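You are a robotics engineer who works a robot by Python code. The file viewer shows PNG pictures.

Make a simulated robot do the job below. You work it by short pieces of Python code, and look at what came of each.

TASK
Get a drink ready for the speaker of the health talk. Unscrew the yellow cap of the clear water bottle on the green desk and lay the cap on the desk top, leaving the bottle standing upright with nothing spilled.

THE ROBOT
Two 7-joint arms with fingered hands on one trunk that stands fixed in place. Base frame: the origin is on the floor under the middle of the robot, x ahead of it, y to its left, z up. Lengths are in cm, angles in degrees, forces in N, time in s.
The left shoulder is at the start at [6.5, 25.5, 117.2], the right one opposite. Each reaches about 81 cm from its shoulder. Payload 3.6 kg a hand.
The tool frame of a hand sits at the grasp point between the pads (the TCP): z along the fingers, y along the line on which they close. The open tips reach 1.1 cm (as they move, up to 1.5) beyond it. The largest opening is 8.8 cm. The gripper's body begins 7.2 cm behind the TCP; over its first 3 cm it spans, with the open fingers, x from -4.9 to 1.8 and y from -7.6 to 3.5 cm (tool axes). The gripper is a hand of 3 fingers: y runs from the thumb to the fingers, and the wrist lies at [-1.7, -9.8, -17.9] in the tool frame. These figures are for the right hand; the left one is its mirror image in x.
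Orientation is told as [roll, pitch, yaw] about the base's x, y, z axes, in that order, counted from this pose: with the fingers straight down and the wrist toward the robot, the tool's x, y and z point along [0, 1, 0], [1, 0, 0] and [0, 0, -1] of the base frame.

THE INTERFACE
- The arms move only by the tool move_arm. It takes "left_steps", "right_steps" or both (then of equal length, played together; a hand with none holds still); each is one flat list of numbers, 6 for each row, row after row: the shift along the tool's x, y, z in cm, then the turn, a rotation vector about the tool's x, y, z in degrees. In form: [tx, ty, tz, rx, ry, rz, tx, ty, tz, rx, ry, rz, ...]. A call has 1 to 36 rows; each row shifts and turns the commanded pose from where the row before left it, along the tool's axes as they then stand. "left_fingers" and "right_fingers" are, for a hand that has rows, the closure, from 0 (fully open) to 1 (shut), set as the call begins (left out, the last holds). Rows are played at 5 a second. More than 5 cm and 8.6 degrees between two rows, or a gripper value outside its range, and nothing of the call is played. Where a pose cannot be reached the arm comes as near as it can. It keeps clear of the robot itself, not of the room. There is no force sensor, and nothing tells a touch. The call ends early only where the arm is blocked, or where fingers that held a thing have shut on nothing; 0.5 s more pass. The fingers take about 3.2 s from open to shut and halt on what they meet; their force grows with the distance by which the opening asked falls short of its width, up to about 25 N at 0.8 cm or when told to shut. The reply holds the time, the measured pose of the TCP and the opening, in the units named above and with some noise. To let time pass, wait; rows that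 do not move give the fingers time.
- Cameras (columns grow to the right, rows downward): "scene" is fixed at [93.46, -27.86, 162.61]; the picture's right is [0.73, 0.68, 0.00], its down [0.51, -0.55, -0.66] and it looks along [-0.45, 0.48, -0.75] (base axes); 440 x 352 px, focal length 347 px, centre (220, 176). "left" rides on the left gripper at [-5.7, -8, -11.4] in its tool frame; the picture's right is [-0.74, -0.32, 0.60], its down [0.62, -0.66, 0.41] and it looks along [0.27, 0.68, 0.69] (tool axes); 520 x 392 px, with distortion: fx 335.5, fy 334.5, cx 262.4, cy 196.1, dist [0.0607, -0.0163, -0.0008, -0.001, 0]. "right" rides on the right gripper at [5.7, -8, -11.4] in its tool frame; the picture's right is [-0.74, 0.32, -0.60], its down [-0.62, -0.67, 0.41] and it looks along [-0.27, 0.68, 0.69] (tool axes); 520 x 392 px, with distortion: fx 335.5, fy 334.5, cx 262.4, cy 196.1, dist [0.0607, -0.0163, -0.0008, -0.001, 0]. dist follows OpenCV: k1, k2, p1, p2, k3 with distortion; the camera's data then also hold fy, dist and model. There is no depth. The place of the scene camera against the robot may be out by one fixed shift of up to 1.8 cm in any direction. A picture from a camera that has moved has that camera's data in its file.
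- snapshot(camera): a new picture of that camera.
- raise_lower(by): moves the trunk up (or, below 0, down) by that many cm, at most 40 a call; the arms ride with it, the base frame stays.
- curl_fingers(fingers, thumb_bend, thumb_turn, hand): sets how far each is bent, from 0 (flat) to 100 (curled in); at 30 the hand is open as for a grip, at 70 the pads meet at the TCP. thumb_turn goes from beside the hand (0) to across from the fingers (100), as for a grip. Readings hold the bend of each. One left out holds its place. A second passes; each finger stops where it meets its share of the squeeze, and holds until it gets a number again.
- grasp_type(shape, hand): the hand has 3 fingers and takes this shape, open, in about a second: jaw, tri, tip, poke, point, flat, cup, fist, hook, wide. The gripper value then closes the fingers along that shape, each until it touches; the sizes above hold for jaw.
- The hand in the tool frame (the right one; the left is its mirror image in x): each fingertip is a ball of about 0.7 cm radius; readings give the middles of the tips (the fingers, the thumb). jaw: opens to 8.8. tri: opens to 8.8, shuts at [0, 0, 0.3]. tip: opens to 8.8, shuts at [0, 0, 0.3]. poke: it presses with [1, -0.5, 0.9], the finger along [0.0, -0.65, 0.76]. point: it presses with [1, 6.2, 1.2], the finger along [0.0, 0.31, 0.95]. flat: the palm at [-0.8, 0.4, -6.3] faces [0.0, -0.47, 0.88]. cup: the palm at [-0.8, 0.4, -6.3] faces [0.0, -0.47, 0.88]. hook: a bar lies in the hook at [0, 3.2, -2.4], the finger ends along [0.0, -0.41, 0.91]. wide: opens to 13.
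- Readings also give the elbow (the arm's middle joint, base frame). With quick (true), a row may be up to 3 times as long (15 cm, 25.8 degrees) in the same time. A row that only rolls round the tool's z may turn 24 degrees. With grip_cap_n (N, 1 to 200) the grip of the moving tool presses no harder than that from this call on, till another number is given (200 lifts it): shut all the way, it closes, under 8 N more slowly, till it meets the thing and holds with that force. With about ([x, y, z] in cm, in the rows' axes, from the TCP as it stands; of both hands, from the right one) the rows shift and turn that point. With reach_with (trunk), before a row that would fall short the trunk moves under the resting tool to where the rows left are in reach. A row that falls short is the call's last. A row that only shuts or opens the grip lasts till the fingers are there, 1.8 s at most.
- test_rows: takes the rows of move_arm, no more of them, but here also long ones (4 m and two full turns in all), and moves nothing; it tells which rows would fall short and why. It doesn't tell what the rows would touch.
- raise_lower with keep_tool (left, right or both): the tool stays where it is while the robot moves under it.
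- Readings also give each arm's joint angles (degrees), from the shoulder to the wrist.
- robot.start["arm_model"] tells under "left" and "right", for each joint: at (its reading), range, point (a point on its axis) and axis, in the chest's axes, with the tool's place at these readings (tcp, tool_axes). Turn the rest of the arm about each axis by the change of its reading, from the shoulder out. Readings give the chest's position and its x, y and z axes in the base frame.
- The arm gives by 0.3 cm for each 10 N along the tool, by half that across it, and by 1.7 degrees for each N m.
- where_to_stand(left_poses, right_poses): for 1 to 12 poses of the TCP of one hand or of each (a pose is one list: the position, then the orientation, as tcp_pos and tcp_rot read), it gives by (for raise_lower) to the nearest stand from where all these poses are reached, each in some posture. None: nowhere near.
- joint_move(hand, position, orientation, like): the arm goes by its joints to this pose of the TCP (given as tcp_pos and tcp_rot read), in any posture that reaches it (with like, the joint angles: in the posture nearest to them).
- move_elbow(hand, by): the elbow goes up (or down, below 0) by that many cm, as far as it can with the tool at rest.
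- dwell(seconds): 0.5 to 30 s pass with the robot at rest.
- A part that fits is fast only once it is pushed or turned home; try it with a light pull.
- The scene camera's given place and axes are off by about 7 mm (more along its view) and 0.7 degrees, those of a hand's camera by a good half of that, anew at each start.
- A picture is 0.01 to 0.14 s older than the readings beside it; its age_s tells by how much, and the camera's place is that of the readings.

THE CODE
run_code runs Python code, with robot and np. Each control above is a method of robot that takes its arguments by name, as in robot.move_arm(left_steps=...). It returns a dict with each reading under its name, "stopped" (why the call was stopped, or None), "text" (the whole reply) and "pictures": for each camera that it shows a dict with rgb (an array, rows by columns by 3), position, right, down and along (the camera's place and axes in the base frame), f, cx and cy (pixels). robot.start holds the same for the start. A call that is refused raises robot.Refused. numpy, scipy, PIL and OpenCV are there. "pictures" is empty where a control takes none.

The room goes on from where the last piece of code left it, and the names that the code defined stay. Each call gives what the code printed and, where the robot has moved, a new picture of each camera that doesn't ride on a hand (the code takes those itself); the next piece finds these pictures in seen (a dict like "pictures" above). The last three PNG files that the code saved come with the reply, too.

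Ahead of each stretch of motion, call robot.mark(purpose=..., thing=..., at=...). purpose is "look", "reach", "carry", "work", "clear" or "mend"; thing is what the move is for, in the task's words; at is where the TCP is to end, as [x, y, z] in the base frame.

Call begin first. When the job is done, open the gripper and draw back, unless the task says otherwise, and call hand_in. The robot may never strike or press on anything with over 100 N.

Request:
begin()

```text
The code runs in /workdir/runs/start0.
time_s: 0.0
left_tcp_pos: [35.24, 45.71, 109.76]
left_tcp_rot: [-0.1, 0.1, -0.1]
left_opening: 8.77
left_shape: jaw
left_bend: [30.0, 30.0, 97.0]
left_fingertips: [[-1.06, 5.04, 0.26], [1.0, 5.09, 0.27], [-0.01, -5.08, 0.07]]
left_joint angles: [-1.6, 66.8, 51.0, 130.4, 79.5, -102.6, 21.7]
left_elbow: [6.94, 55.09, 106.65]
right_tcp_pos: [41.07, 5.0, 110.51]
right_tcp_rot: [-0.1, 0.1, 0.0]
right_opening: 8.78
right_shape: jaw
right_bend: [30.0, 30.0, 97.0]
right_fingertips: [[0.97, 5.11, 0.27], [-1.01, 5.09, 0.25], [0.0, -5.1, 0.16]]
right_joint angles: [111.0, 4.2, -80.4, 109.6, -109.5, 104.4, -79.0]
right_elbow: [36.84, -24.74, 125.4]
trunk travel left (down, up): [-31.5, 44.2]
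chest position: [4.76, 0.12, 117.32]
chest axes: [[0.9927, -0.0004, -0.1206], [0.0002, 1.0, -0.0015], [0.1206, 0.0014, 0.9927]]
at 0 s; pictures: scene
```

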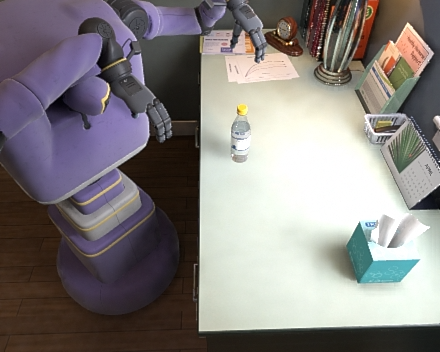

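```python
from PIL import Image
import json
s=robot.start
print({k:v for k,v in s.items() if k not in('pictures','text')})
def save(p,name,sc=2):
    im=Image.fromarray(p['rgb']); im=im.resize((im.width*sc,im.height*sc),Image.LANCZOS); im.save(name)
P={}
for c in['scene','left','right']:
    r=robot.snapshot(camera=c); p=r['pictures'][c]; P[c]=p
    print(c,{k:v for k,v in p.items() if k!='rgb'})
    save(p,c+'.png',3 if c=='scene' else 2)
```

```text
{'stopped': None, 'time_s': 0.0, 'left_tcp_pos': [35.24, 45.71, 109.76], 'left_tcp_rot': [-0.1, 0.1, -0.1], 'left_opening': 8.77, 'left_shape': 'jaw', 'left_bend': [30.0, 30.0, 97.0], 'left_fingertips': [[-1.06, 5.04, 0.26], [1.0, 5.09, 0.27], [-0.01, -5.08, 0.07]], 'left_joint angles': [-1.6, 66.8, 51.0, 130.4, 79.5, -102.6, 21.7], 'left_elbow': [6.94, 55.09, 106.65], 'right_tcp_pos': [41.07, 5.0, 110.51], 'right_tcp_rot': [-0.1, 0.1, 0.0], 'right_opening': 8.78, 'right_shape': 'jaw', 'right_bend': [30.0, 30.0, 97.0], 'right_fingertips': [[0.97, 5.11, 0.27], [-1.01, 5.09, 0.25], [0.0, -5.1, 0.16]], 'right_joint angles': [111.0, 4.2, -80.4, 109.6, -109.5, 104.4, -79.0], 'right_elbow': [36.84, -24.74, 125.4], 'trunk travel left (down, up)': [-31.5, 44.2], 'chest position': [4.76, 0.12, 117.32], 'chest axes': [[0.9927, -0.0004, -0.1206], [0.0002, 1.0, -0.0015], [0.1206, 0.0014, 0.9927]], 'arm_model': {'left': {'at': [-1.65, 66.79, 51.0, 130.35, 79.52, -102.6, 21.72], 'range': [[-66.0, 170.0], [-23.0, 147.0], [-147.0, 147.0], [2.0, 144.0], [-164.0, 164.0], [-115.0, 115.0], [-172.0, 172.0]], 'point': [[1.67, 18.49, 0.08], [1.67, 25.29, 0.09], [1.57, 33.9, -3.58], [3.23, 54.87, -10.12], [9.04, 54.15, -2.43], [18.84, 47.05, 12.97], [22.66, 47.06, 9.01]], 'axis': [[0.0002, -1.0, -0.0015], [0.9997, 0.0002, -0.026], [0.0104, -0.9196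, 0.3926], [0.7618, -0.247, -0.5988], [-0.5004, 0.3627, -0.7862], [-0.2659, -0.9285, -0.2591], [-0.6949, -0.0016, 0.7191]], 'slides': [False, False, False, False, False, False, False], 'tcp': [30.74, 45.41, -3.6], 'tool_axes': [[-0.0001, 1.0, 0.0021], [0.9925, -0.0001, 0.1223], [0.1223, 0.0021, -0.9925]]}, 'right': {'at': [110.96, 4.23, -80.4, 109.6, -109.49, 104.37, -79.03], 'range': [[-66.0, 170.0], [-23.0, 147.0], [-147.0, 147.0], [2.0, 144.0], [-164.0, 164.0], [-115.0, 115.0], [-172.0, 172.0]], 'point': [[1.67, -18.83, 0.03], [1.67, -25.63, 0.02], [10.38, -26.33, 3.38], [30.72, -25.08, 11.76], [30.48, -15.56, 13.41], [24.51, 3.07, 14.43], [28.33, 3.07, 10.47]], 'axis': [[0.0002, -1.0, -0.0015], [0.3603, 0.0014, -0.9328], [0.9303, -0.0741, 0.3592], [-0.3667, -0.1678, 0.9151], [-0.3049, 0.951, 0.0522], [-0.7062, -0.189, -0.6823], [0.6946, 0.0011, -0.7194]], 'slides': [False, False, False, False, False, False, False], 'tcp': [36.4, 4.77, -2.14], 'tool_axes': [[0.0002, 1.0, 0.0017], [0.9925, -0.0004, 0.1218], [0.1218, 0.0017, -0.9925]]}}}
scene {'position': array([ 93.46, -27.86, 162.61]), 'right': array([0.7328, 0.6804, 0.    ]), 'down': array([ 0.511 , -0.5504, -0.6602]), 'along': array([-0.4492,  0.4838, -0.7511]), 'f': 347.0, 'cx': 220.0, 'cy': 176.0, 'age_s': 0.025}
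left {'position': array([ 27.17,  40.09, 121.15]), 'right': array([-0.3179, -0.7346, -0.5994]), 'down': array([-0.6645,  0.6236, -0.4118]), 'along': array([ 0.6763,  0.2674, -0.6864]), 'f': 335.5, 'cx': 262.4, 'cy': 196.1, 'fy': 334.5, 'dist': array([ 0.0607, -0.0163, -0.0008, -0.001 ,  0.    ]), 'model': 'radial', 'age_s': 0.041}
right {'position': array([ 33.05,  10.87, 122.07]), 'right': array([ 0.3186, -0.7346,  0.599 ]), 'down': array([-0.666 , -0.6232, -0.4099]), 'along': array([ 0.6745, -0.2683, -0.6878]), 'f': 335.5, 'cx': 262.4, 'cy': 196.1, 'fy': 334.5, 'dist': array([ 0.0607, -0.0163, -0.0008, -0.001 ,  0.    ]), 'model': 'radial', 'age_s': 0.034}
at 0 s; pictures: scene.png, left.png, right.png
```

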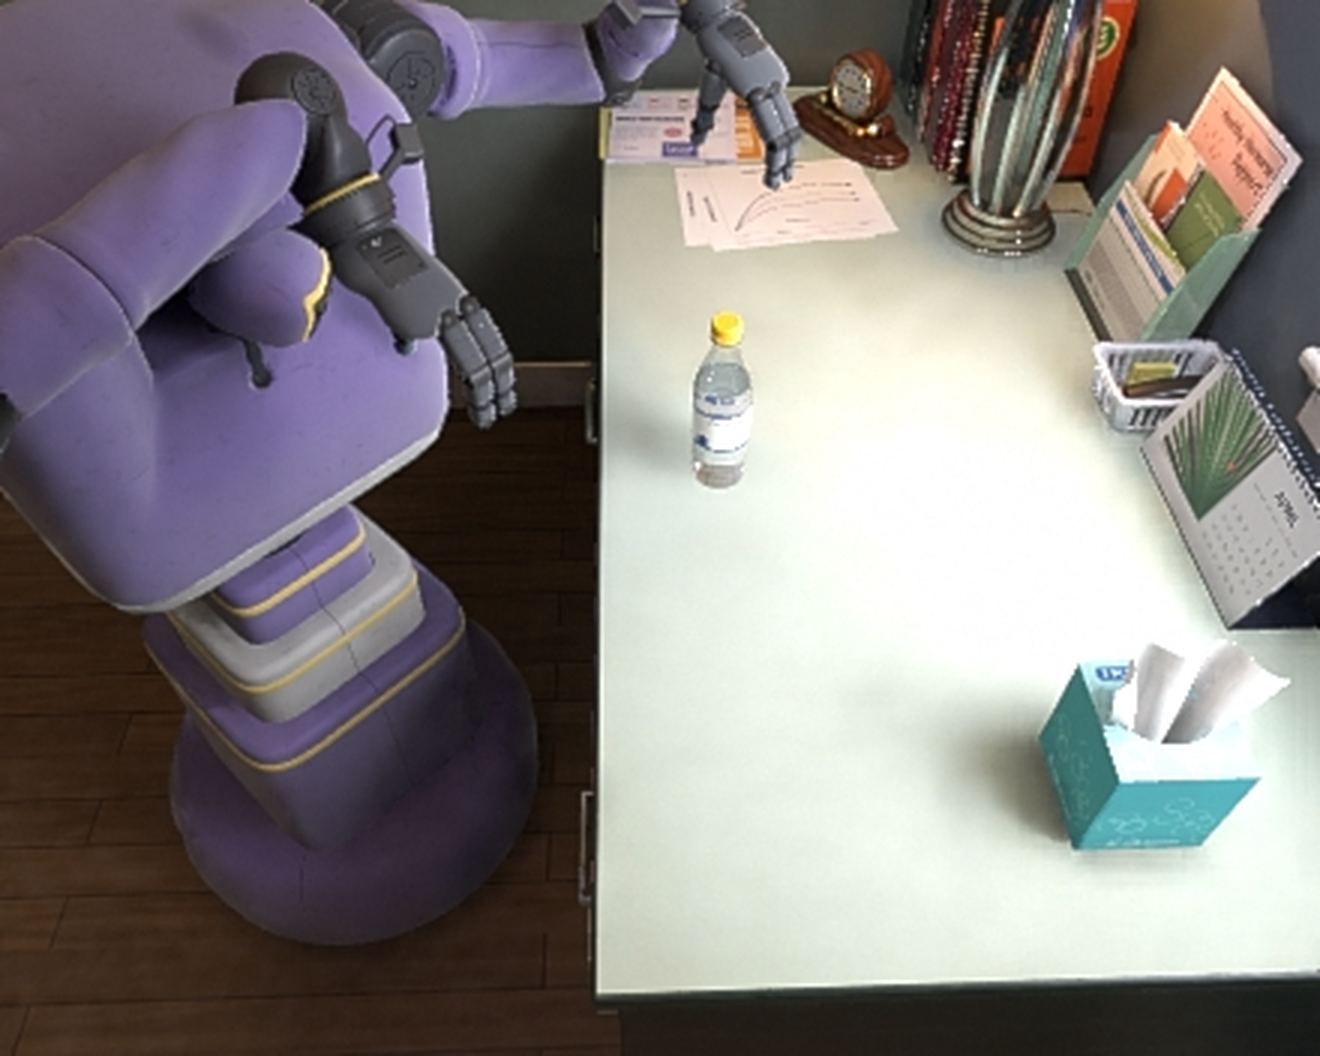

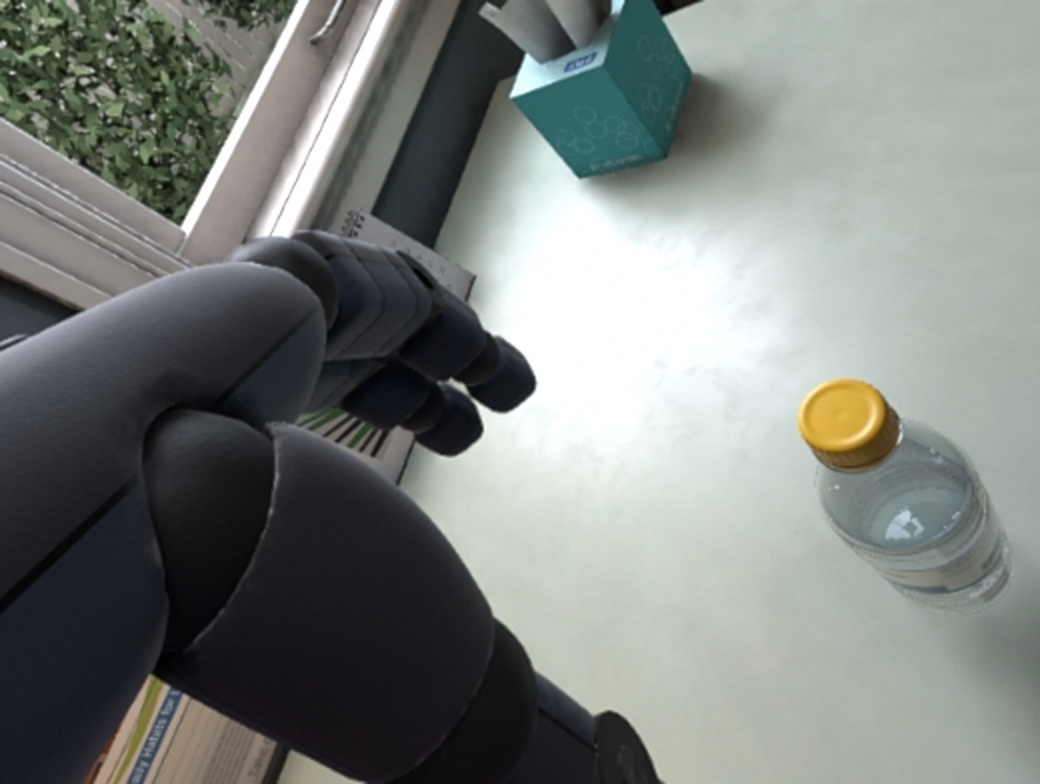

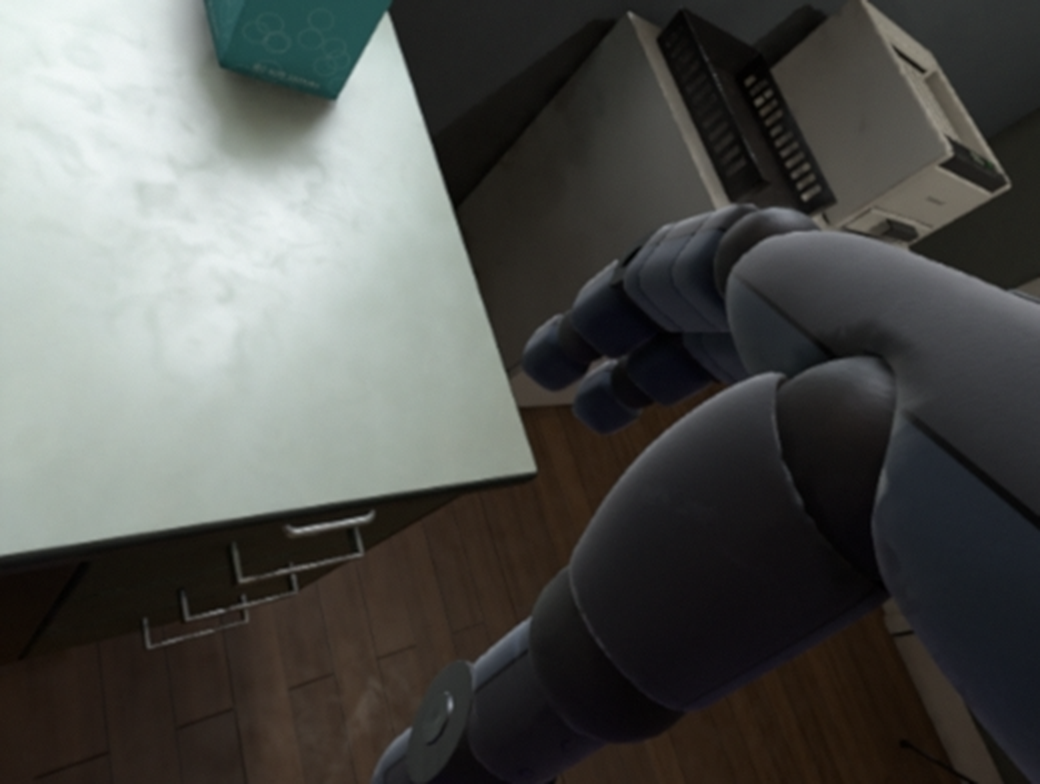

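```python
import cv2
from PIL import ImageDraw
def crop(p,box,name,sc=8,grid=10):
    x0,y0,x1,y1=box
    im=Image.fromarray(p['rgb']).crop(box).resize(((x1-x0)*sc,(y1-y0)*sc),Image.BICUBIC)
    d=ImageDraw.Draw(im)
    for x in range((x0//grid+1)*grid,x1,grid):
        X=(x-x0+.5)*sc; d.line([X,0,X,8],fill='red'); d.text((X+2,8),str(x),fill='red')
    for y in range((y0//grid+1)*grid,y1,grid):
        Y=(y-y0+.5)*sc; d.line([0,Y,8,Y],fill='red'); d.text((10,Y-5),str(y),fill='red')
    im.save(name); return im
def ray(p,u,v):
    if 'dist' in p:
        K=np.array([[p['f'],0,p['cx']],[0,p['fy'],p['cy']],[0,0,1.]])
        x,y=cv2.undistortPoints(np.array([[[u,v]]],float),K,np.array(p['dist'])).ravel()
    else: x,y=(u-p['cx'])/p['f'],(v-p['cy'])/p['f']
    d=p['along']+x*p['right']+y*p['down']; return np.array(p['position'],float),d/np.linalg.norm(d)
def proj(p,X):
    X=np.atleast_2d(X)-p['position']; c=np.stack([X@p['right'],X@p['down'],X@p['along']],1)
    if 'dist' in p:
        K=np.array([[p['f'],0,p['cx']],[0,p['fy'],p['cy']],[0,0,1.]])
        return cv2.projectPoints(c,np.zeros(3),np.zeros(3),K,np.array(p['dist']))[0].reshape(-1,2)
    return np.stack([p['cx']+p['f']*c[:,0]/c[:,2],p['cy']+p['f']*c[:,1]/c[:,2]],1)
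def tri(*rays):
    A=np.zeros((3,3));b=np.zeros(3)
    for o,d in rays:
        M=np.eye(3)-np.outer(d,d);A+=M;b+=M@o
    X=np.linalg.solve(A,b); return X,[np.linalg.norm(np.cross(X-o,d)) for o,d in rays]
def onz(p,u,v,z):
    o,d=ray(p,u,v); return o+d*(z-o[2])/d[2]
crop(P['scene'],(210,90,275,175),'a.png',12)
crop(P['left'],(385,175,520,320),'b.png',7)
print(tri(ray(P['scene'],242.3,107),ray(P['left'],421,207.5)))
print('corner',tri(ray(P['scene'],198.3,331),ray(P['right'],268,235.5)))
print('box',tri(ray(P['scene'],357.7,282.3),ray(P['right'],167.5,49),ray(P['left'],346,37)))
print('box',tri(ray(P['scene'],346.5,245),ray(P['right'],110,32),ray(P['left'],333,79)))
```

```text
(array([39.96086172, 39.08025247, 97.00372801]), [np.float64(0.4696944264104249), np.float64(0.46969442641041)])
corner (array([ 71.33283177, -11.65626943,  75.85495447]), [np.float64(0.0026119016685539945), np.float64(0.0026119016685560307)])
box (array([93.20309731, 25.34225594, 75.16612466]), [np.float64(0.4127232829928279), np.float64(0.37191701198858407), np.float64(0.46377320798132415)])
box (array([85.44142785, 33.12182274, 75.31425233]), [np.float64(0.49224726321136536), np.float64(0.3787725967121375), np.float64(0.4246420312231187)])
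at 0 s; pictures: a.png, b.png
```

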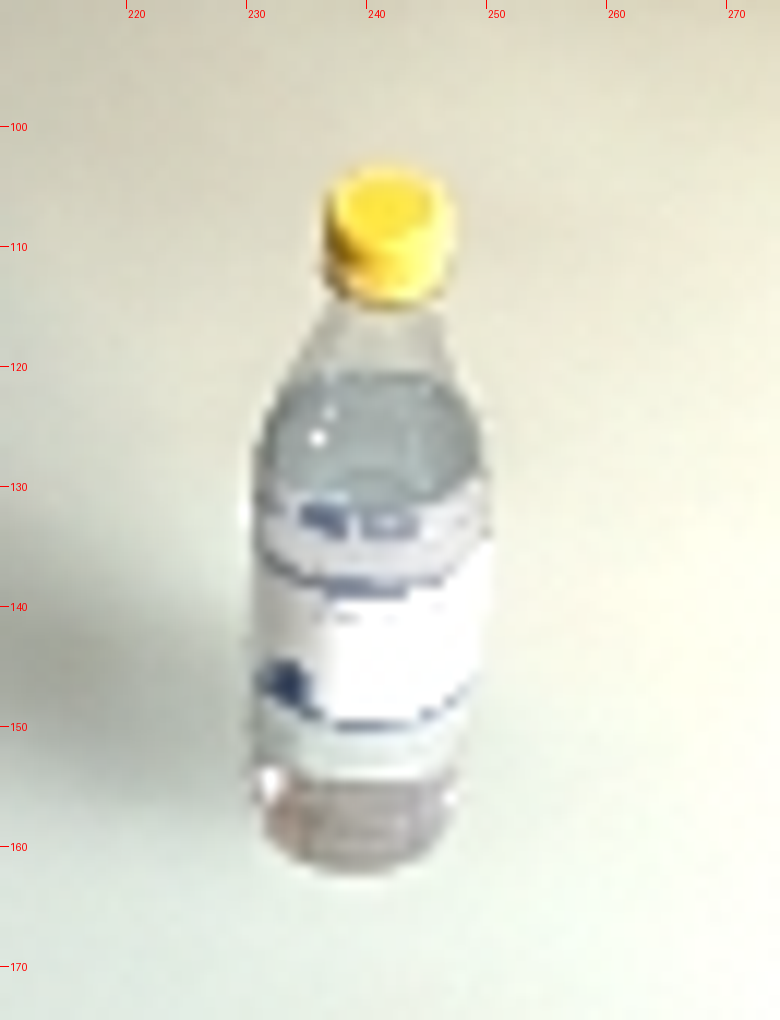

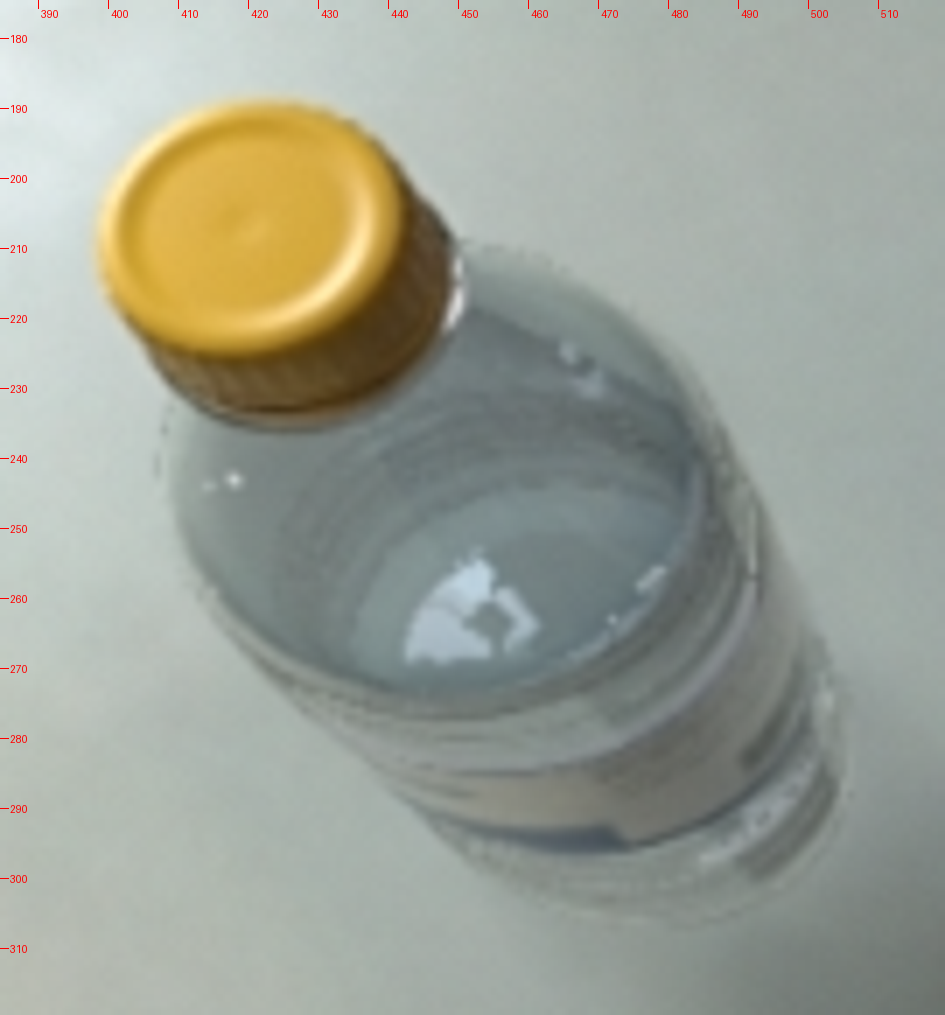

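```python
from scipy.spatial.transform import Rotation as Ro, Slerp
R0=np.array([[0,1,0],[1,0,0],[0,0,-1.]]).T
def Rm(rpy): return Ro.from_euler('xyz',rpy,degrees=True).as_matrix()@R0
def rpy(R): return Ro.from_matrix(R@R0.T).as_euler('xyz',degrees=True)
def rows(poses):
    out=[]
    for (p0,Ra),(p1,Rb) in zip(poses[:-1],poses[1:]):
        out+=list(Ra.T@(np.array(p1)-np.array(p0)))+list(Ro.from_matrix(Ra.T@Rb).as_rotvec(degrees=True))
    return [float(x) for x in out]
for yaw in(-20,-10,0,10):
    r=robot.where_to_stand(right_poses=[[40,39.5,85,90,0,yaw]]); print(yaw,r['text'])
for ys in([-120,-60,0,60,120],[-150,-90,0,90,150],[-90,0,90,180],[-90,0,90,180,-150,-120]):
    r=robot.where_to_stand(left_poses=[[40,39,97,0,0,y] for y in ys]); print(ys,r['text'])
    r=robot.where_to_stand(left_poses=[[40,39,97,0,0,y] for y in ys],right_poses=[[40,39.5,85,90,0,0]]*len(ys)); print(ys,r['text'])
L0=(np.array(s['left_tcp_pos']),Rm(s['left_tcp_rot']));Rr0=(np.array(s['right_tcp_pos']),Rm(s['right_tcp_rot']))
print(robot.test_rows(right_steps=rows([Rr0,([40,25,85],Rm([90,0,0])),([40,39.5,85],Rm([90,0,0]))]))['text'])
for dz in (8,12,16,20):
    print(dz,robot.test_rows(right_steps=rows([Rr0,([40,25,85+dz],Rm([90,0,0])),([40,39.5,85+dz],Rm([90,0,0]))]))['text'])
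```

```text
-20 by: None
-10 by: None
0 by: None
10 by: None
[-120, -60, 0, 60, 120] by: 0.0
[-120, -60, 0, 60, 120] by: None
[-150, -90, 0, 90, 150] by: 0.0
[-150, -90, 0, 90, 150] by: None
[-90, 0, 90, 180] by: 0.0
[-90, 0, 90, 180] by: None
[-90, 0, 90, 180, -150, -120] by: 0.0
[-90, 0, 90, 180, -150, -120] by: None
right hand would fall short: row 1, 2 (row 1: joint 5 at its end (1 is at the shoulder); short by 14.4 cm and 40.0 degrees; no clear posture reaches the last pose from here; with reach_with the robot looks for a place from which the rows are in reach)
right fingertips at the last pose, as now bent (base frame): [[45.0, 39.8, 86.3], [45.0, 39.8, 84.3], [34.8, 39.6, 85.2]]
8 right hand would fall short: row 1, 2 (row 1: joint 5 at its end (1 is at the shoulder); short by 10.4 cm and 35.0 degrees; no clear posture reaches the last pose from here; with reach_with the robot looks for a place from which the rows are in reach)
right fingertips at the last pose, as now bent (base frame): [[45.0, 39.8, 94.3], [45.0, 39.8, 92.3], [34.8, 39.6, 93.2]]
12 right hand would fall short: row 1, 2 (row 1: joint 5 at its end (1 is at the shoulder); short by 8.7 cm and 33.0 degrees; no clear posture reaches the last pose from here; with reach_with the robot looks for a place from which the rows are in reach)
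right fingertips at the last pose, as now bent (base frame): [[45.0, 39.8, 98.3], [45.0, 39.8, 96.3], [34.8, 39.6, 97.2]]
16 right hand would fall short: row 1, 2 (row 1: joint 5 at its end (1 is at the shoulder); short by 7.2 cm and 30.0 degrees; no clear posture reaches the last pose from here; with reach_with the robot looks for a place from which the rows are in reach)
right fingertips at the last pose, as now bent (base frame): [[45.0, 39.8, 102.3], [45.0, 39.8, 100.3], [34.8, 39.6, 101.2]]
20 right hand would fall short: row 1, 2 (row 1: joint 5 at its end (1 is at the shoulder); short by 6.1 cm and 27.0 degrees; no clear posture reaches the last pose from here; with reach_with the robot looks for a place from which the rows are in reach)
right fingertips at the last pose, as now bent (base frame): [[45.0, 39.8, 106.3], [45.0, 39.8, 104.3], [34.8, 39.6, 105.2]]
at 0 s; pictures: scene
```

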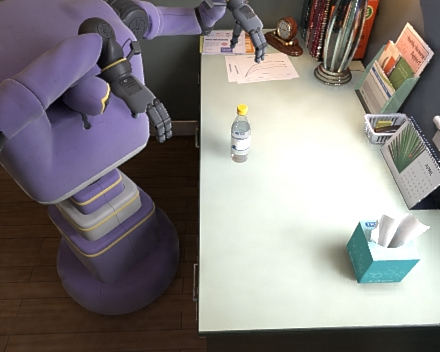

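```python
import time
def side(hand,az,tilt,flip=False):
    # tool z at azimuth az, tilted down by tilt; y horizontal
    a,t=np.radians([az,tilt]); z=np.array([np.cos(a)*np.cos(t),np.sin(a)*np.cos(t),-np.sin(t)])
    y=np.array([np.sin(a),-np.cos(a),0])*(1 if hand=='right' else -1)*(-1 if flip else 1)
    return np.stack([np.cross(y,z),y,z],1)
t0=time.time()
for z in(85,88):
  for tilt in(0,15,30,45):
    print('R side z',z,'tilt',tilt,[(az,robot.where_to_stand(right_poses=[[40,39.5,z]+list(map(float,rpy(side('right',az,tilt))))])['by']) for az in(30,45,60,75,90,105,120,135)])
print('R top',[(y,robot.where_to_stand(right_poses=[[40,39.5,97,0,0,y]])['by']) for y in range(-60,200,20)])
for tilt in(0,15,30):
    print('L side tilt',tilt,[(az,robot.where_to_stand(left_poses=[[40,39.5,85]+list(map(float,rpy(side('left',az,tilt))))])['by']) for az in(-120,-90,-60,-30,0,30,60)])
print(time.time()-t0)
```

```text
R side z 85 tilt 0 [(30, None), (45, None), (60, None), (75, None), (90, None), (105, None), (120, None), (135, None)]
R side z 85 tilt 15 [(30, None), (45, None), (60, None), (75, None), (90, None), (105, None), (120, None), (135, None)]
R side z 85 tilt 30 [(30, None), (45, None), (60, None), (75, None), (90, None), (105, None), (120, None), (135, None)]
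R side z 85 tilt 45 [(30, None), (45, None), (60, None), (75, None), (90, None), (105, None), (120, None), (135, None)]
R side z 88 tilt 0 [(30, None), (45, None), (60, None), (75, None), (90, None), (105, None), (120, None), (135, None)]
R side z 88 tilt 15 [(30, None), (45, None), (60, None), (75, None), (90, None), (105, None), (120, None), (135, None)]
R side z 88 tilt 30 [(30, None), (45, None), (60, None), (75, None), (90, None), (105, None), (120, None), (135, None)]
R side z 88 tilt 45 [(30, None), (45, None), (60, None), (75, None), (90, None), (105, None), (120, None), (135, None)]
R top [(-60, None), (-40, None), (-20, None), (0, None), (20, None), (40, None), (60, None), (80, None), (100, None), (120, None), (140, None), (160, None), (180, None)]
L side tilt 0 [(-120, -20.0), (-90, -10.0), (-60, 0.0), (-30, 0.0), (0, 0.0), (30, 0.0), (60, -10.0)]
L side tilt 15 [(-120, -20.0), (-90, -10.0), (-60, 0.0), (-30, 0.0), (0, 0.0), (30, 0.0), (60, 0.0)]
L side tilt 30 [(-120, -10.0), (-90, 0.0), (-60, 0.0), (-30, 0.0), (0, 0.0), (30, 0.0), (60, 0.0)]
13.993722915649414
at 0 s; pictures: scene
```

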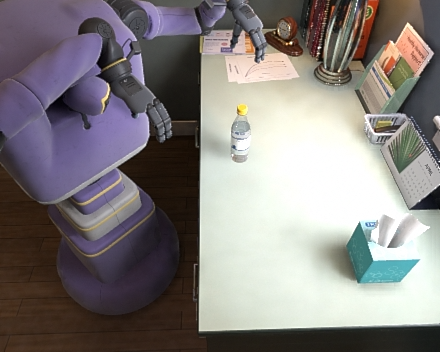

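```python
ZD=75.5
e=[onz(P['scene'],u,v,ZD) for u,v in[(198.3,331),(199.3,200),(200.3,60)]]; print(np.round(e,1))
e2=[onz(P['right'],u,v,ZD) for u,v in[(268,235.5),(0,277.5),(195,8)]]; print(np.round(e2,1))
t=e[2]-e[0];t/=np.linalg.norm(t);n=np.array([t[1],-t[0],0]);print(t,n,n@e[0],n@e2[0],n@e2[1], n@np.array([40,39.3,0]))
for y in(5,10,15,20,25,30):
    x=(n@e[0]+7-n[1]*y)/n[0]
    print('R top',round(x,1),y,[(w,robot.where_to_stand(right_poses=[[x,y,97,0,0,w]])['by']) for w in range(-60,181,30)])
    print('   lay',[(w,robot.where_to_stand(right_poses=[[x,y,77.3,0,0,w]])['by']) for w in range(-30,121,30)])
    print('   Lside',[(az,robot.where_to_stand(left_poses=[[x,y,85]+list(map(float,rpy(side('left',az,0))))])['by']) for az in(-90,-60,-30,0)])
```

```text
[[ 71.2 -11.6  75.5]
 [ 43.4  16.4  75.5]
 [-15.2  75.5  75.5]]
[[ 71.6 -11.8  75.5]
 [ 43.4  16.2  75.5]
 [111.7  28.5  75.5]]
[-0.70460378  0.70960095  0.        ] [0.70960095 0.70460378 0.        ] 42.38981361589593 42.488957355337966 42.206683845969984 56.074966694594195
R top 64.6 5 [(-60, None), (-30, -20.0), (0, -20.0), (30, -20.0), (60, -20.0), (90, None), (120, None), (150, None), (180, None)]
   lay [(-30, -30.0), (0, -30.0), (30, -30.0), (60, -30.0), (90, -30.0), (120, -30.0)]
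   Lside [(-90, -20.0), (-60, -10.0), (-30, 0.0), (0, -20.0)]
R top 59.7 10 [(-60, None), (-30, -20.0), (0, -20.0), (30, -20.0), (60, -20.0), (90, -20.0), (120, None), (150, None), (180, None)]
   lay [(-30, -30.0), (0, -30.0), (30, -20.0), (60, -30.0), (90, -30.0), (120, -30.0)]
   Lside [(-90, -10.0), (-60, -10.0), (-30, -20.0), (0, -10.0)]
R top 54.7 15 [(-60, None), (-30, None), (0, -10.0), (30, -10.0), (60, -20.0), (90, -20.0), (120, None), (150, None), (180, None)]
   lay [(-30, -30.0), (0, -30.0), (30, -20.0), (60, -20.0), (90, -30.0), (120, -30.0)]
   Lside [(-90, -10.0), (-60, 0.0), (-30, -10.0), (0, 0.0)]
R top 49.7 20 [(-60, None), (-30, None), (0, -10.0), (30, -10.0), (60, -10.0), (90, -20.0), (120, None), (150, None), (180, None)]
   lay [(-30, None), (0, -20.0), (30, -20.0), (60, -20.0), (90, -30.0), (120, -30.0)]
   Lside [(-90, -10.0), (-60, 0.0), (-30, 0.0), (0, 0.0)]
R top 44.8 25 [(-60, None), (-30, None), (0, None), (30, -10.0), (60, -10.0), (90, -10.0), (120, None), (150, None), (180, None)]
   lay [(-30, None), (0, None), (30, None), (60, -30.0), (90, -30.0), (120, -30.0)]
   Lside [(-90, 0.0), (-60, 0.0), (-30, 0.0), (0, 0.0)]
R top 39.8 30 [(-60, None), (-30, None), (0, None), (30, None), (60, None), (90, None), (120, None), (150, None), (180, None)]
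   lay [(-30, None), (0, None), (30, None), (60, None), (90, None), (120, None)]
   Lside [(-90, 0.0), (-60, 0.0), (-30, 0.0), (0, 0.0)]
at 0 s; pictures: scene
```

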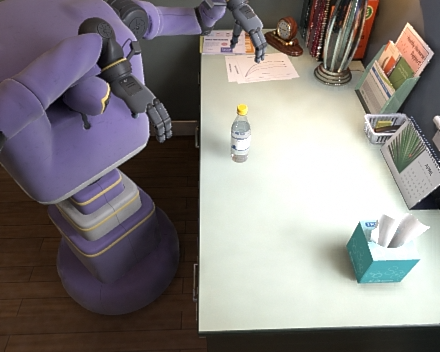

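```python
from scipy.optimize import least_squares
AM=s['arm_model']
def fk(hand,q,full=False):
    m=AM[hand]; R=np.eye(3); t=np.zeros(3); pts=[]
    for i in range(7):
        a=np.array(m['axis'][i]); a=a/np.linalg.norm(a); p=np.array(m['point'][i])
        pts.append(R@p+t)
        Ri=cv2.Rodrigues(a*np.radians(q[i]-m['at'][i]))[0]
        t=t+R@(p-Ri@p); R=R@Ri
    out=(R@np.array(m['tcp'])+t, R@np.array(m['tool_axes']).T)
    return out+(np.array(pts),) if full else out
C0=np.array(s['chest position']); CA=np.array(s['chest axes']).T
for h in('left','right'):
    p,R,pts=fk(h,s[h+'_joint angles'],True); print(C0+CA@p,rpy(CA@R)); print(np.round(C0+pts@CA.T,1))
# reach boundaries per trunk level
W=np.array([1.7,-9.8,-17.9])
def lvl(w,R):
    p=w-R@W
    b=robot.where_to_stand(left_poses=[list(map(float,p))+list(map(float,rpy(R)))])['by']
    return -99 if b is None else b
for L in(0,-20):
    pts=[]
    for x in(-25,5,35,50):
        lo,hi=20,100
        for i in range(8):
            m=(lo+hi)/2
            if lvl(np.array([x,40,m]),Rm([0,0,0]))>=L: hi=m
            else: lo=m
        pts.append((x,hi))
    pts=np.array(pts); f=least_squares(lambda c:np.hypot(pts[:,0]-c[0],pts[:,1]-c[1])-c[2],[6,117+L,58]); print(L,pts.tolist(),f.x,f.fun)
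for z in(85,90,95,100): print(z,onz(P['scene'],148,143,z),onz(P['scene'],45,203,z))
```

```text
[ 34.85315941  45.50165927 110.00016652] [ 0.10409944 -0.16767823 -0.05693694]
[[  6.4  18.6 117.2]
 [  6.4  25.4 117.2]
 [  5.9  34.  113.5]
 [  6.8  55.  106.8]
 [ 13.5  54.3 113.7]
 [ 25.   47.2 127.9]
 [ 28.3  47.2 123.5]]
[ 40.63216309   4.88094065 110.82114212] [ 0.00243813 -0.12488465 -0.04871354]
[[  6.4 -18.7 117.2]
 [  6.4 -25.5 117.2]
 [ 15.5 -26.2 119.5]
 [ 36.7 -24.9 125.3]
 [ 36.6 -15.4 127. ]
 [ 30.8   3.2 128.7]
 [ 34.1   3.2 124.3]]
0 [[-25.0, 83.125], [5.0, 70.9375], [35.0, 80.625], [50.0, 100.0]] [  6.53284522 117.96787579  47.00971631] [-0.01667085  0.04563261 -0.05368077  0.024719  ]
-20 [[-25.0, 69.375], [5.0, 51.25], [35.0, 55.3125], [50.0, 66.875]] [13.57171712 99.13222413 48.69889084] [ 0.01732565 -0.05547688  0.07958321 -0.04143198]
85 [20.18731335 16.6738143  85.        ] [ 18.11920893 -18.39825972  85.        ]
90 [24.90788329 13.80473723 90.        ] [ 22.97301585 -19.00782939  90.        ]
95 [29.62845324 10.93566016 95.        ] [ 27.82682277 -19.61739905  95.        ]
100 [ 34.34902318   8.06658309 100.        ] [ 32.6806297  -20.22696871 100.        ]
at 0 s; pictures: scene
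```

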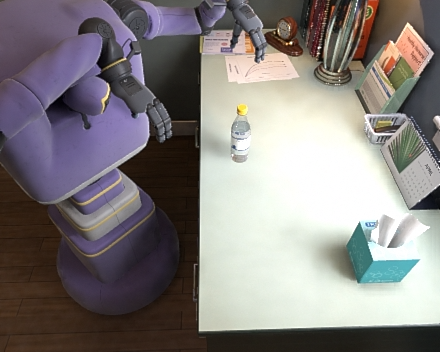

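```python
def tr(hand,poses):
    r=robot.test_rows(**{hand+'_steps':rows(poses)}); return r['text'].split('\n')[0]
for y in(8,12,16,20):
    x=(42.4+6.5-n[1]*y)/n[0]
    print(round(x,1),y)
    print('  up',tr('right',[Rr0]+[([x,y,97],Rm([0,0,w])) for w in range(30,200,10)]))
    print('  dn',tr('right',[Rr0]+[([x,y,97],Rm([0,0,w])) for w in range(30,-100,-10)]))
    print('  lay',tr('right',[Rr0]+[([x,y,z],Rm([0,0,40])) for z in (97,85,77)]))
for az in(-20,-35,-50,-65):
    R=side('left',az,0); B=np.array([40,39.3,86])
    print(az,tr('left',[L0,(B-12*R[:,2]+[0,0,3],R),(B,R),(B+[0,0,3],R),([53,16,89],R),([53,16,86],R)]))
```

```text
61.0 8
  up right hand would fall short: row 4, 5, 6, 7, 8, 9, 10, 11, 12, 13, 14, 15, 16, 17 (row 4: joint 7 at its end (1 is at the shoulder); short by 0.0 cm and 9.0 degrees; no clear posture reaches the last pose from here; with reach_with the robot looks for a place from which the rows are in reach)
  dn right hand would fall short: row 8, 9, 10, 11, 12, 13 (row 8: joint 2 at its end (1 is at the shoulder); short by 0.1 cm and 3.0 degrees; no clear posture reaches the last pose from here; with reach_with the robot looks for a place from which the rows are in reach)
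  lay every row is in reach
57.0 12
  up right hand would fall short: row 5, 6, 7, 8, 9, 10, 11, 12, 13, 14, 15, 16, 17 (row 5: joint 7 at its end (1 is at the shoulder); short by 0.1 cm and 12.0 degrees; no clear posture reaches the last pose from here; with reach_with the robot looks for a place from which the rows are in reach)
  dn right hand would fall short: row 8, 9, 10, 11, 12, 13 (row 8: joint 2 at its end (1 is at the shoulder); short by 0.1 cm and 11.0 degrees; no clear posture reaches the last pose from here; with reach_with the robot looks for a place from which the rows are in reach)
  lay every row is in reach
53.0 16
  up right hand would fall short: row 5, 6, 7, 8, 9, 10, 11, 12, 13, 14, 15, 16, 17 (row 5: joint 7 at its end (1 is at the shoulder); short by 0.0 cm and 6.0 degrees; no clear posture reaches the last pose from here; with reach_with the robot looks for a place from which the rows are in reach)
  dn right hand would fall short: row 6, 7, 8, 9, 10, 11, 12, 13 (row 6: joint 2 at its end (1 is at the shoulder); short by 0.1 cm and 3.0 degrees; no clear posture reaches the last pose from here; with reach_with the robot looks for a place from which the rows are in reach)
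  lay every row is in reach
49.1 20
  up right hand would fall short: row 6, 7, 8, 9, 10, 11, 12, 13, 14, 15, 16, 17 (row 6: joint 7 at its end (1 is at the shoulder); short by 0.1 cm and 11.0 degrees; no clear posture reaches the last pose from here; with reach_with the robot looks for a place from which the rows are in reach)
  dn right hand would fall short: row 5, 6, 7, 8, 9, 10, 11, 12, 13 (row 5: joint 2 at its end (1 is at the shoulder); short by 0.2 cm and 10.0 degrees; no clear posture reaches the last pose from here; with reach_with the robot looks for a place from which the rows are in reach)
  lay every row is in reach
-20 left hand would fall short: row 1, 4 (row 1: the arm would meet the robot's body; short by 1.4 cm and 7.0 degrees; another posture of the arm reaches the last pose; with reach_with the robot looks for a place from which the rows are in reach)
-35 every row is in reach
-50 every row is in reach
-65 every row is in reach
at 0 s; pictures: scene
```

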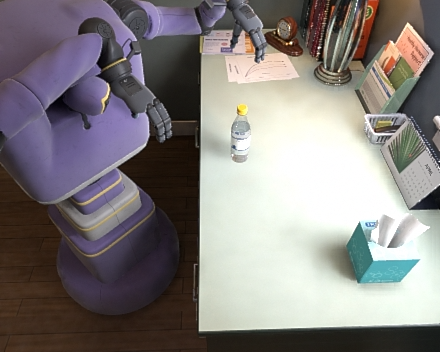

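```python
def ik(hand,p,R,q0,C=C0,A=CA,m=2,w=0.002):
    pc=A.T@(np.array(p)-C); Rc=A.T@R
    rg=np.array(AM[hand]['range']); lo,hi=rg[:,0]+m,rg[:,1]-m
    q0=np.clip(q0,lo+1e-3,hi-1e-3)
    def f(q):
        a,b=fk(hand,q); return np.r_[a-pc,30*cv2.Rodrigues(b@Rc.T)[0].ravel(),w*(q-q0)]
    r=least_squares(f,q0,bounds=(lo,hi),max_nfev=40); return r.x,np.linalg.norm(r.fun[:6])
qR0=np.array(s['right_joint angles']);qL0=np.array(s['left_joint angles'])
def rng(hand,p,q0,C,w0=30):
    q,e=ik(hand,p,Rm([0,0,w0]),q0,C); out=[]
    for d in(-5,5):
        qq=q;w=w0
        while abs(w)<300:
            q2,e=ik(hand,p,Rm([0,0,w+d]),qq,C)
            if e>0.15 or np.abs(q2-qq).max()>25: break
            qq=q2;w+=d
        out.append((w,np.round(qq).astype(int).tolist()))
    return out
for dz,dx in((0,0),(-10,3.5),(-20,7)):
    for p in([57,12,97],[51,18,97]):
        print(dz,p,rng('right',p,qR0,C0+[dx,0,dz]))
rs=np.random.RandomState(0)
for y in(39.3,36,33,30):
  for az in(100,115):
    best=min((ik('right',[40,y,86],side('right',az,0),np.array([70,-15,-80,70,rs.uniform(-160,160),rs.uniform(-60,60),rs.uniform(-160,160)]),C0+[7,0,-20]) for i in range(3)),key=lambda a:a[1]); print(y,az,np.round(best[0]),round(best[1],2))
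    print('    ',tr('right',[Rr0,([40,y,100],side('right',az,0))]))
```

```text
0 [57, 12, 97] [(-20, [101, -20, -103, 51, -115, 83, -85]), (55, [92, -2, -86, 62, -103, 55, -169])]
0 [51, 18, 97] [(0, [98, -21, -96, 62, -123, 81, -93]), (65, [99, -9, -98, 64, -91, 47, -170])]
-10 [57, 12, 97] [(-30, [109, -21, -90, 54, -115, 101, -80]), (60, [99, 0, -78, 70, -98, 65, -169])]
-10 [51, 18, 97] [(-5, [111, -21, -90, 67, -113, 92, -88]), (65, [100, -7, -79, 72, -100, 66, -164])]
-20 [57, 12, 97] [(-30, [124, -21, -90, 54, -101, 105, -81]), (60, [110, 0, -73, 71, -92, 74, -166])]
-20 [51, 18, 97] [(0, [121, -20, -80, 67, -107, 98, -95]), (70, [110, -8, -72, 71, -90, 73, -168])]
39.3 100 [ 65. -21. -90.  82. -22. -37. 169.] 2.82
     right hand would fall short: row 1 (row 1: joint 5 at its end (1 is at the shoulder); short by 10.1 cm and 26.0 degrees; no clear posture reaches the last pose from here; with reach_with the robot looks for a place from which the rows are in reach)
39.3 115 [ 70. -21. -90.  74. -18. -17. 170.] 1.61
     right hand would fall short: row 1 (row 1: joint 2, 5 at its end (1 is at the shoulder); short by 1.6 cm and 4.0 degrees; no clear posture reaches the last pose from here; with reach_with the robot looks for a place from which the rows are in reach)
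36 100 [ 54. -21. -82.  84. -21. -36. 152.] 0.0
     right hand would fall short: row 1 (row 1: joint 5 at its end (1 is at the shoulder); short by 9.3 cm and 26.0 degrees; another posture of the arm reaches the last pose; with reach_with the robot looks for a place from which the rows are in reach)
36 115 [ 70. -18. -90.  79. 162.  18.  -9.] 0.0
     every row is in reach
33 100 [ 45. -17. -76.  92. -16. -36. 136.] 0.0
     right hand would fall short: row 1 (row 1: joint 5 at its end (1 is at the shoulder); short by 8.5 cm and 26.0 degrees; another posture of the arm reaches the last pose; with reach_with the robot looks for a place from which the rows are in reach)
33 115 [  80.  -13.  -99.   87.  -29.  -25. -165.] 0.0
     every row is in reach
30 100 [  19.  -21.  -54.   99. -162.   33. -107.] 2.54
     right hand would fall short: row 1 (row 1: joint 5 at its end (1 is at the shoulder); short by 7.5 cm and 24.0 degrees; another posture of the arm reaches the last pose; with reach_with the robot looks for a place from which the rows are in reach)
30 115 [ 42. -12. -65.  94.  31. -27.  90.] 0.0
     every row is in reach
at 0 s; pictures: scene
```

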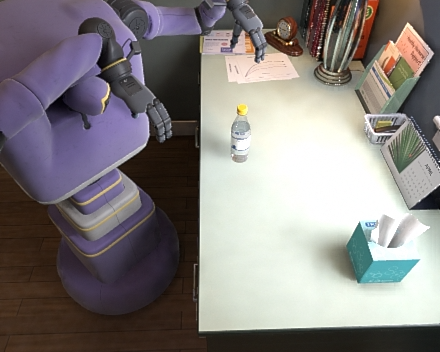

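```python
for dz,dx in((0,0),(-8,2.8),(-14,5)):
    off=np.array([-dx,0,-dz])
    for p in([42,35.6,97],[46,32,97],[50,28,97]):
        print(dz,p,rng('left',p,qL0,C0+[dx,0,dz],-40))
        p=np.array(p)+off
        print('   ',tr('left',[L0]+[(p,Rm([0,0,w])) for w in range(-40,-300,-10)])[:260])
        print('   ',tr('left',[L0]+[(p,Rm([0,0,w])) for w in range(-40,200,10)])[:260])
        for tilt in(0,15):
            R=side('right',112,tilt); g=p-[0,0,11]+R[:,2]*0.8
            print('   R',tilt,tr('right',[Rr0,(g-10*R[:,2],R),(g,R)])[:200])
```

```text
0 [42, 35.6, 97] [(-220, [110, 50, -112, 103, 103, -113, -169]), (110, [111, 53, -112, 115, 87, -113, 169])]
    left hand would fall short: row 20, 21, 22, 23, 24, 25, 26 (row 20: joint 6, 7 at its end (1 is at the shoulder); short by 0.1 cm and 4.0 degrees; another posture of the arm reaches the last pose; with reach_with the robot looks for a place from which the rows
    left hand would fall short: row 18, 19, 20, 21, 22, 23, 24 (row 18: joint 3, 7 at its end (1 is at the shoulder); short by 0.1 cm and 10.0 degrees; another posture of the arm reaches the last pose; with reach_with the robot looks for a place from which the row
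   R 0 right hand would fall short: row 2 (row 2: the arm would meet the robot's body; short by 6.9 cm and 0.0 degrees; the last pose is in reach with the trunk moved by -10.0 cm; with reach_with the robot l
   R 15 right hand would fall short: row 2 (row 2: the arm would meet the robot's body; short by 2.7 cm and 0.0 degrees; the last pose is in reach with the trunk moved by -10.0 cm; with reach_with the robot l
0 [46, 32, 97] [(-215, [108, 40, -111, 90, 106, -113, -168]), (120, [130, 28, -144, 100, 111, -90, 170])]
    left hand would fall short: row 20, 21, 22, 23, 24, 25, 26 (row 20: joint 1, 7 at its end (1 is at the shoulder); short by 0.2 cm and 7.0 degrees; another posture of the arm reaches the last pose; with reach_with the robot looks for a place from which the rows
    left hand would fall short: row 19, 20, 21, 22, 23, 24 (row 19: joint 3, 7 at its end (1 is at the shoulder); short by 0.2 cm and 12.0 degrees; another posture of the arm reaches the last pose; with reach_with the robot looks for a place from which the rows ar
   R 0 right hand would fall short: row 2 (row 2: joint 2 at its end (1 is at the shoulder); short by 6.3 cm and 0.0 degrees; the last pose is in reach with the trunk moved by -10.0 cm; with reach_with the r
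   R 15 right hand would fall short: row 2 (row 2: joint 2, 5 at its end (1 is at the shoulder); short by 1.1 cm and 0.0 degrees; the last pose is in reach with the trunk moved by -10.0 cm; with reach_with th
0 [50, 28, 97] [(-210, [106, 29, -111, 74, 110, -113, -167]), (130, [126, 17, -145, 82, 124, -92, 170])]
    left hand would fall short: row 20, 21, 22, 23, 24, 25, 26 (row 20: joint 6, 7 at its end (1 is at the shoulder); short by 0.1 cm and 10.0 degrees; another posture of the arm reaches the last pose; with reach_with the robot looks for a place from which the row
    left hand would fall short: row 19, 20, 21, 22, 23, 24 (row 19: joint 3, 7 at its end (1 is at the shoulder); short by 0.1 cm and 4.0 degrees; another posture of the arm reaches the last pose; with reach_with the robot looks for a place from which the rows are
   R 0 right hand would fall short: row 2 (row 2: joint 5 at its end (1 is at the shoulder); short by 8.8 cm and 0.0 degrees; the last pose is in reach with the trunk moved by -10.0 cm; with reach_with the r
   R 15 every row is in reach
-8 [42, 35.6, 97] [(-220, [133, 50, -126, 109, 116, -113, -170]), (115, [143, 47, -136, 118, 107, -105, 170])]
    left hand would fall short: row 20, 21, 22, 23, 24, 25, 26 (row 20: joint 6, 7 at its end (1 is at the shoulder); short by 0.1 cm and 4.0 degrees; another posture of the arm reaches the last pose; with reach_with the robot looks for a place from which the rows
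    left hand would fall short: row 19, 20, 21, 22, 23, 24 (row 19: joint 2, 7 at its end (1 is at the shoulder); short by 0.1 cm and 10.0 degrees; another posture of the arm reaches the last pose; with reach_with the robot looks for a place from which the rows ar
   R 0 right hand would fall short: row 2 (row 2: the arm would meet the robot's body; short by 1.0 cm and 0.0 degrees; another posture of the arm reaches the last pose; with reach_with the robot looks for a
   R 15 every row is in reach
-8 [46, 32, 97] [(-215, [-53, 139, 58, 97, 119, -113, -167]), (115, [-40, 145, 43, 108, 112, -101, 168])]
    left hand would fall short: row 20, 21, 22, 23, 24, 25, 26 (row 20: joint 6, 7 at its end (1 is at the shoulder); short by 0.1 cm and 4.0 degrees; another posture of the arm reaches the last pose; with reach_with the robot looks for a place from which the rows
    left hand would fall short: row 19, 20, 21, 22, 23, 24 (row 19: joint 3, 7 at its end (1 is at the shoulder); short by 0.2 cm and 10.0 degrees; another posture of the arm reaches the last pose; with reach_with the robot looks for a place from which the rows ar
   R 0 every row is in reach
   R 15 every row is in reach
-8 [50, 28, 97] [(-180, [-63, 145, 67, 76, 132, -113, -140]), (105, [-57, 145, 65, 101, 100, -113, 163])]
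    left hand would fall short: row 20, 21, 22, 23, 24, 25, 26 (row 20: joint 6, 7 at its end (1 is at the shoulder); short by 0.1 cm and 7.0 degrees; another posture of the arm reaches the last pose; with reach_with the robot looks for a place from which the rows
    left hand would fall short: row 19, 20, 21, 22, 23, 24 (row 19: joint 3, 7 at its end (1 is at the shoulder); short by 0.1 cm and 5.0 degrees; another posture of the arm reaches the last pose; with reach_with the robot looks for a place from which the rows are
   R 0 every row is in reach
   R 15 every row is in reach
-14 [42, 35.6, 97] [(-215, [-30, 134, 43, 109, 127, -113, -170]), (130, [-18, 145, 26, 114, 127, -100, 170])]
    left hand would fall short: row 20, 21, 22, 23, 24, 25, 26 (row 20: joint 6, 7 at its end (1 is at the shoulder); short by 0.2 cm and 7.0 degrees; another posture of the arm reaches the last pose; with reach_with the robot looks for a place from which the rows
    left hand would fall short: row 19, 20, 21, 22, 23, 24 (row 19: joint 2, 7 at its end (1 is at the shoulder); short by 0.1 cm and 5.0 degrees; another posture of the arm reaches the last pose; with reach_with the robot looks for a place from which the rows are
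   R 0 right hand would fall short: row 2 (row 2: the arm would meet the robot's body; short by 1.2 cm and 0.0 degrees; another posture of the arm reaches the last pose; with reach_with the robot looks for a
   R 15 every row is in reach
-14 [46, 32, 97] [(-215, [142, 38, -132, 100, 129, -113, -170]), (125, [151, 32, -142, 107, 124, -104, 170])]
    left hand would fall short: row 20, 21, 22, 23, 24, 25, 26 (row 20: joint 6, 7 at its end (1 is at the shoulder); short by 0.2 cm and 7.0 degrees; another posture of the arm reaches the last pose; with reach_with the robot looks for a place from which the rows
    left hand would fall short: row 19, 20, 21, 22, 23, 24 (row 19: joint 3, 7 at its end (1 is at the shoulder); short by 0.2 cm and 7.0 degrees; another posture of the arm reaches the last pose; with reach_with the robot looks for a place from which the rows are
   R 0 every row is in reach
   R 15 every row is in reach
-14 [50, 28, 97] [(-175, [-51, 144, 59, 79, 142, -113, -136]), (100, [-44, 145, 60, 105, 106, -113, 158])]
    left hand would fall short: row 20, 21, 22, 23, 24, 25, 26 (row 20: joint 6, 7 at its end (1 is at the shoulder); short by 0.2 cm and 10.0 degrees; another posture of the arm reaches the last pose; with reach_with the robot looks for a place from which the row
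    left hand would fall short: row 20, 21, 22, 23, 24 (row 20: joint 3, 7 at its end (1 is at the shoulder); short by 0.3 cm and 12.0 degrees; another posture of the arm reaches the last pose; with reach_with the robot looks for a place from which the rows are in
   R 0 every row is in reach
   R 15 every row is in reach
at 0 s; pictures: scene
```

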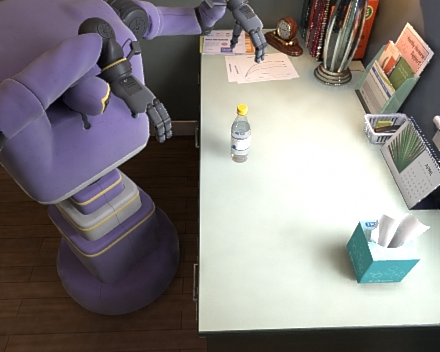

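```python
robot.mark(purpose='reach',thing='yellow cap of the water bottle',at=[40,39.3,97])
r=robot.raise_lower(by=-9); print(r['text']); st=r
def snap(c): return robot.snapshot(camera=c)['pictures'][c]
P1={c:snap(c) for c in('left','right','scene')}
save(P1['left'],'left.png'); save(P1['scene'],'scene.png',3)
```

```text
time_s: 1.6
left_tcp_pos: [35.17, 45.75, 100.92]
left_tcp_rot: [-0.2, 0.0, -0.1]
left_opening: 8.77
left_shape: jaw
left_bend: [30.0, 30.0, 97.0]
left_fingertips: [[-1.06, 5.04, 0.26], [1.0, 5.09, 0.27], [-0.01, -5.08, 0.07]]
left_joint angles: [8.0, 60.8, 54.9, 134.1, 80.7, -112.2, 20.3]
left_elbow: [10.25, 54.06, 94.95]
right_tcp_pos: [40.95, 5.11, 101.63]
right_tcp_rot: [-0.1, 0.0, 0.0]
right_opening: 8.78
right_shape: jaw
right_bend: [30.0, 30.0, 97.0]
right_fingertips: [[0.97, 5.11, 0.27], [-1.01, 5.09, 0.25], [0.0, -5.1, 0.16]]
right_joint angles: [121.6, 3.6, -82.9, 114.1, -103.3, 102.1, -72.0]
right_elbow: [38.66, -24.74, 119.15]
trunk travel left (down, up): [-22.5, 53.2]
chest position: [7.97, 0.16, 108.31]
chest axes: [[0.9796, -0.0003, -0.2007], [0.0, 1.0, -0.0014], [0.2007, 0.0013, 0.9796]]
at 2 s; pictures: scene, left.png, scene.png
```

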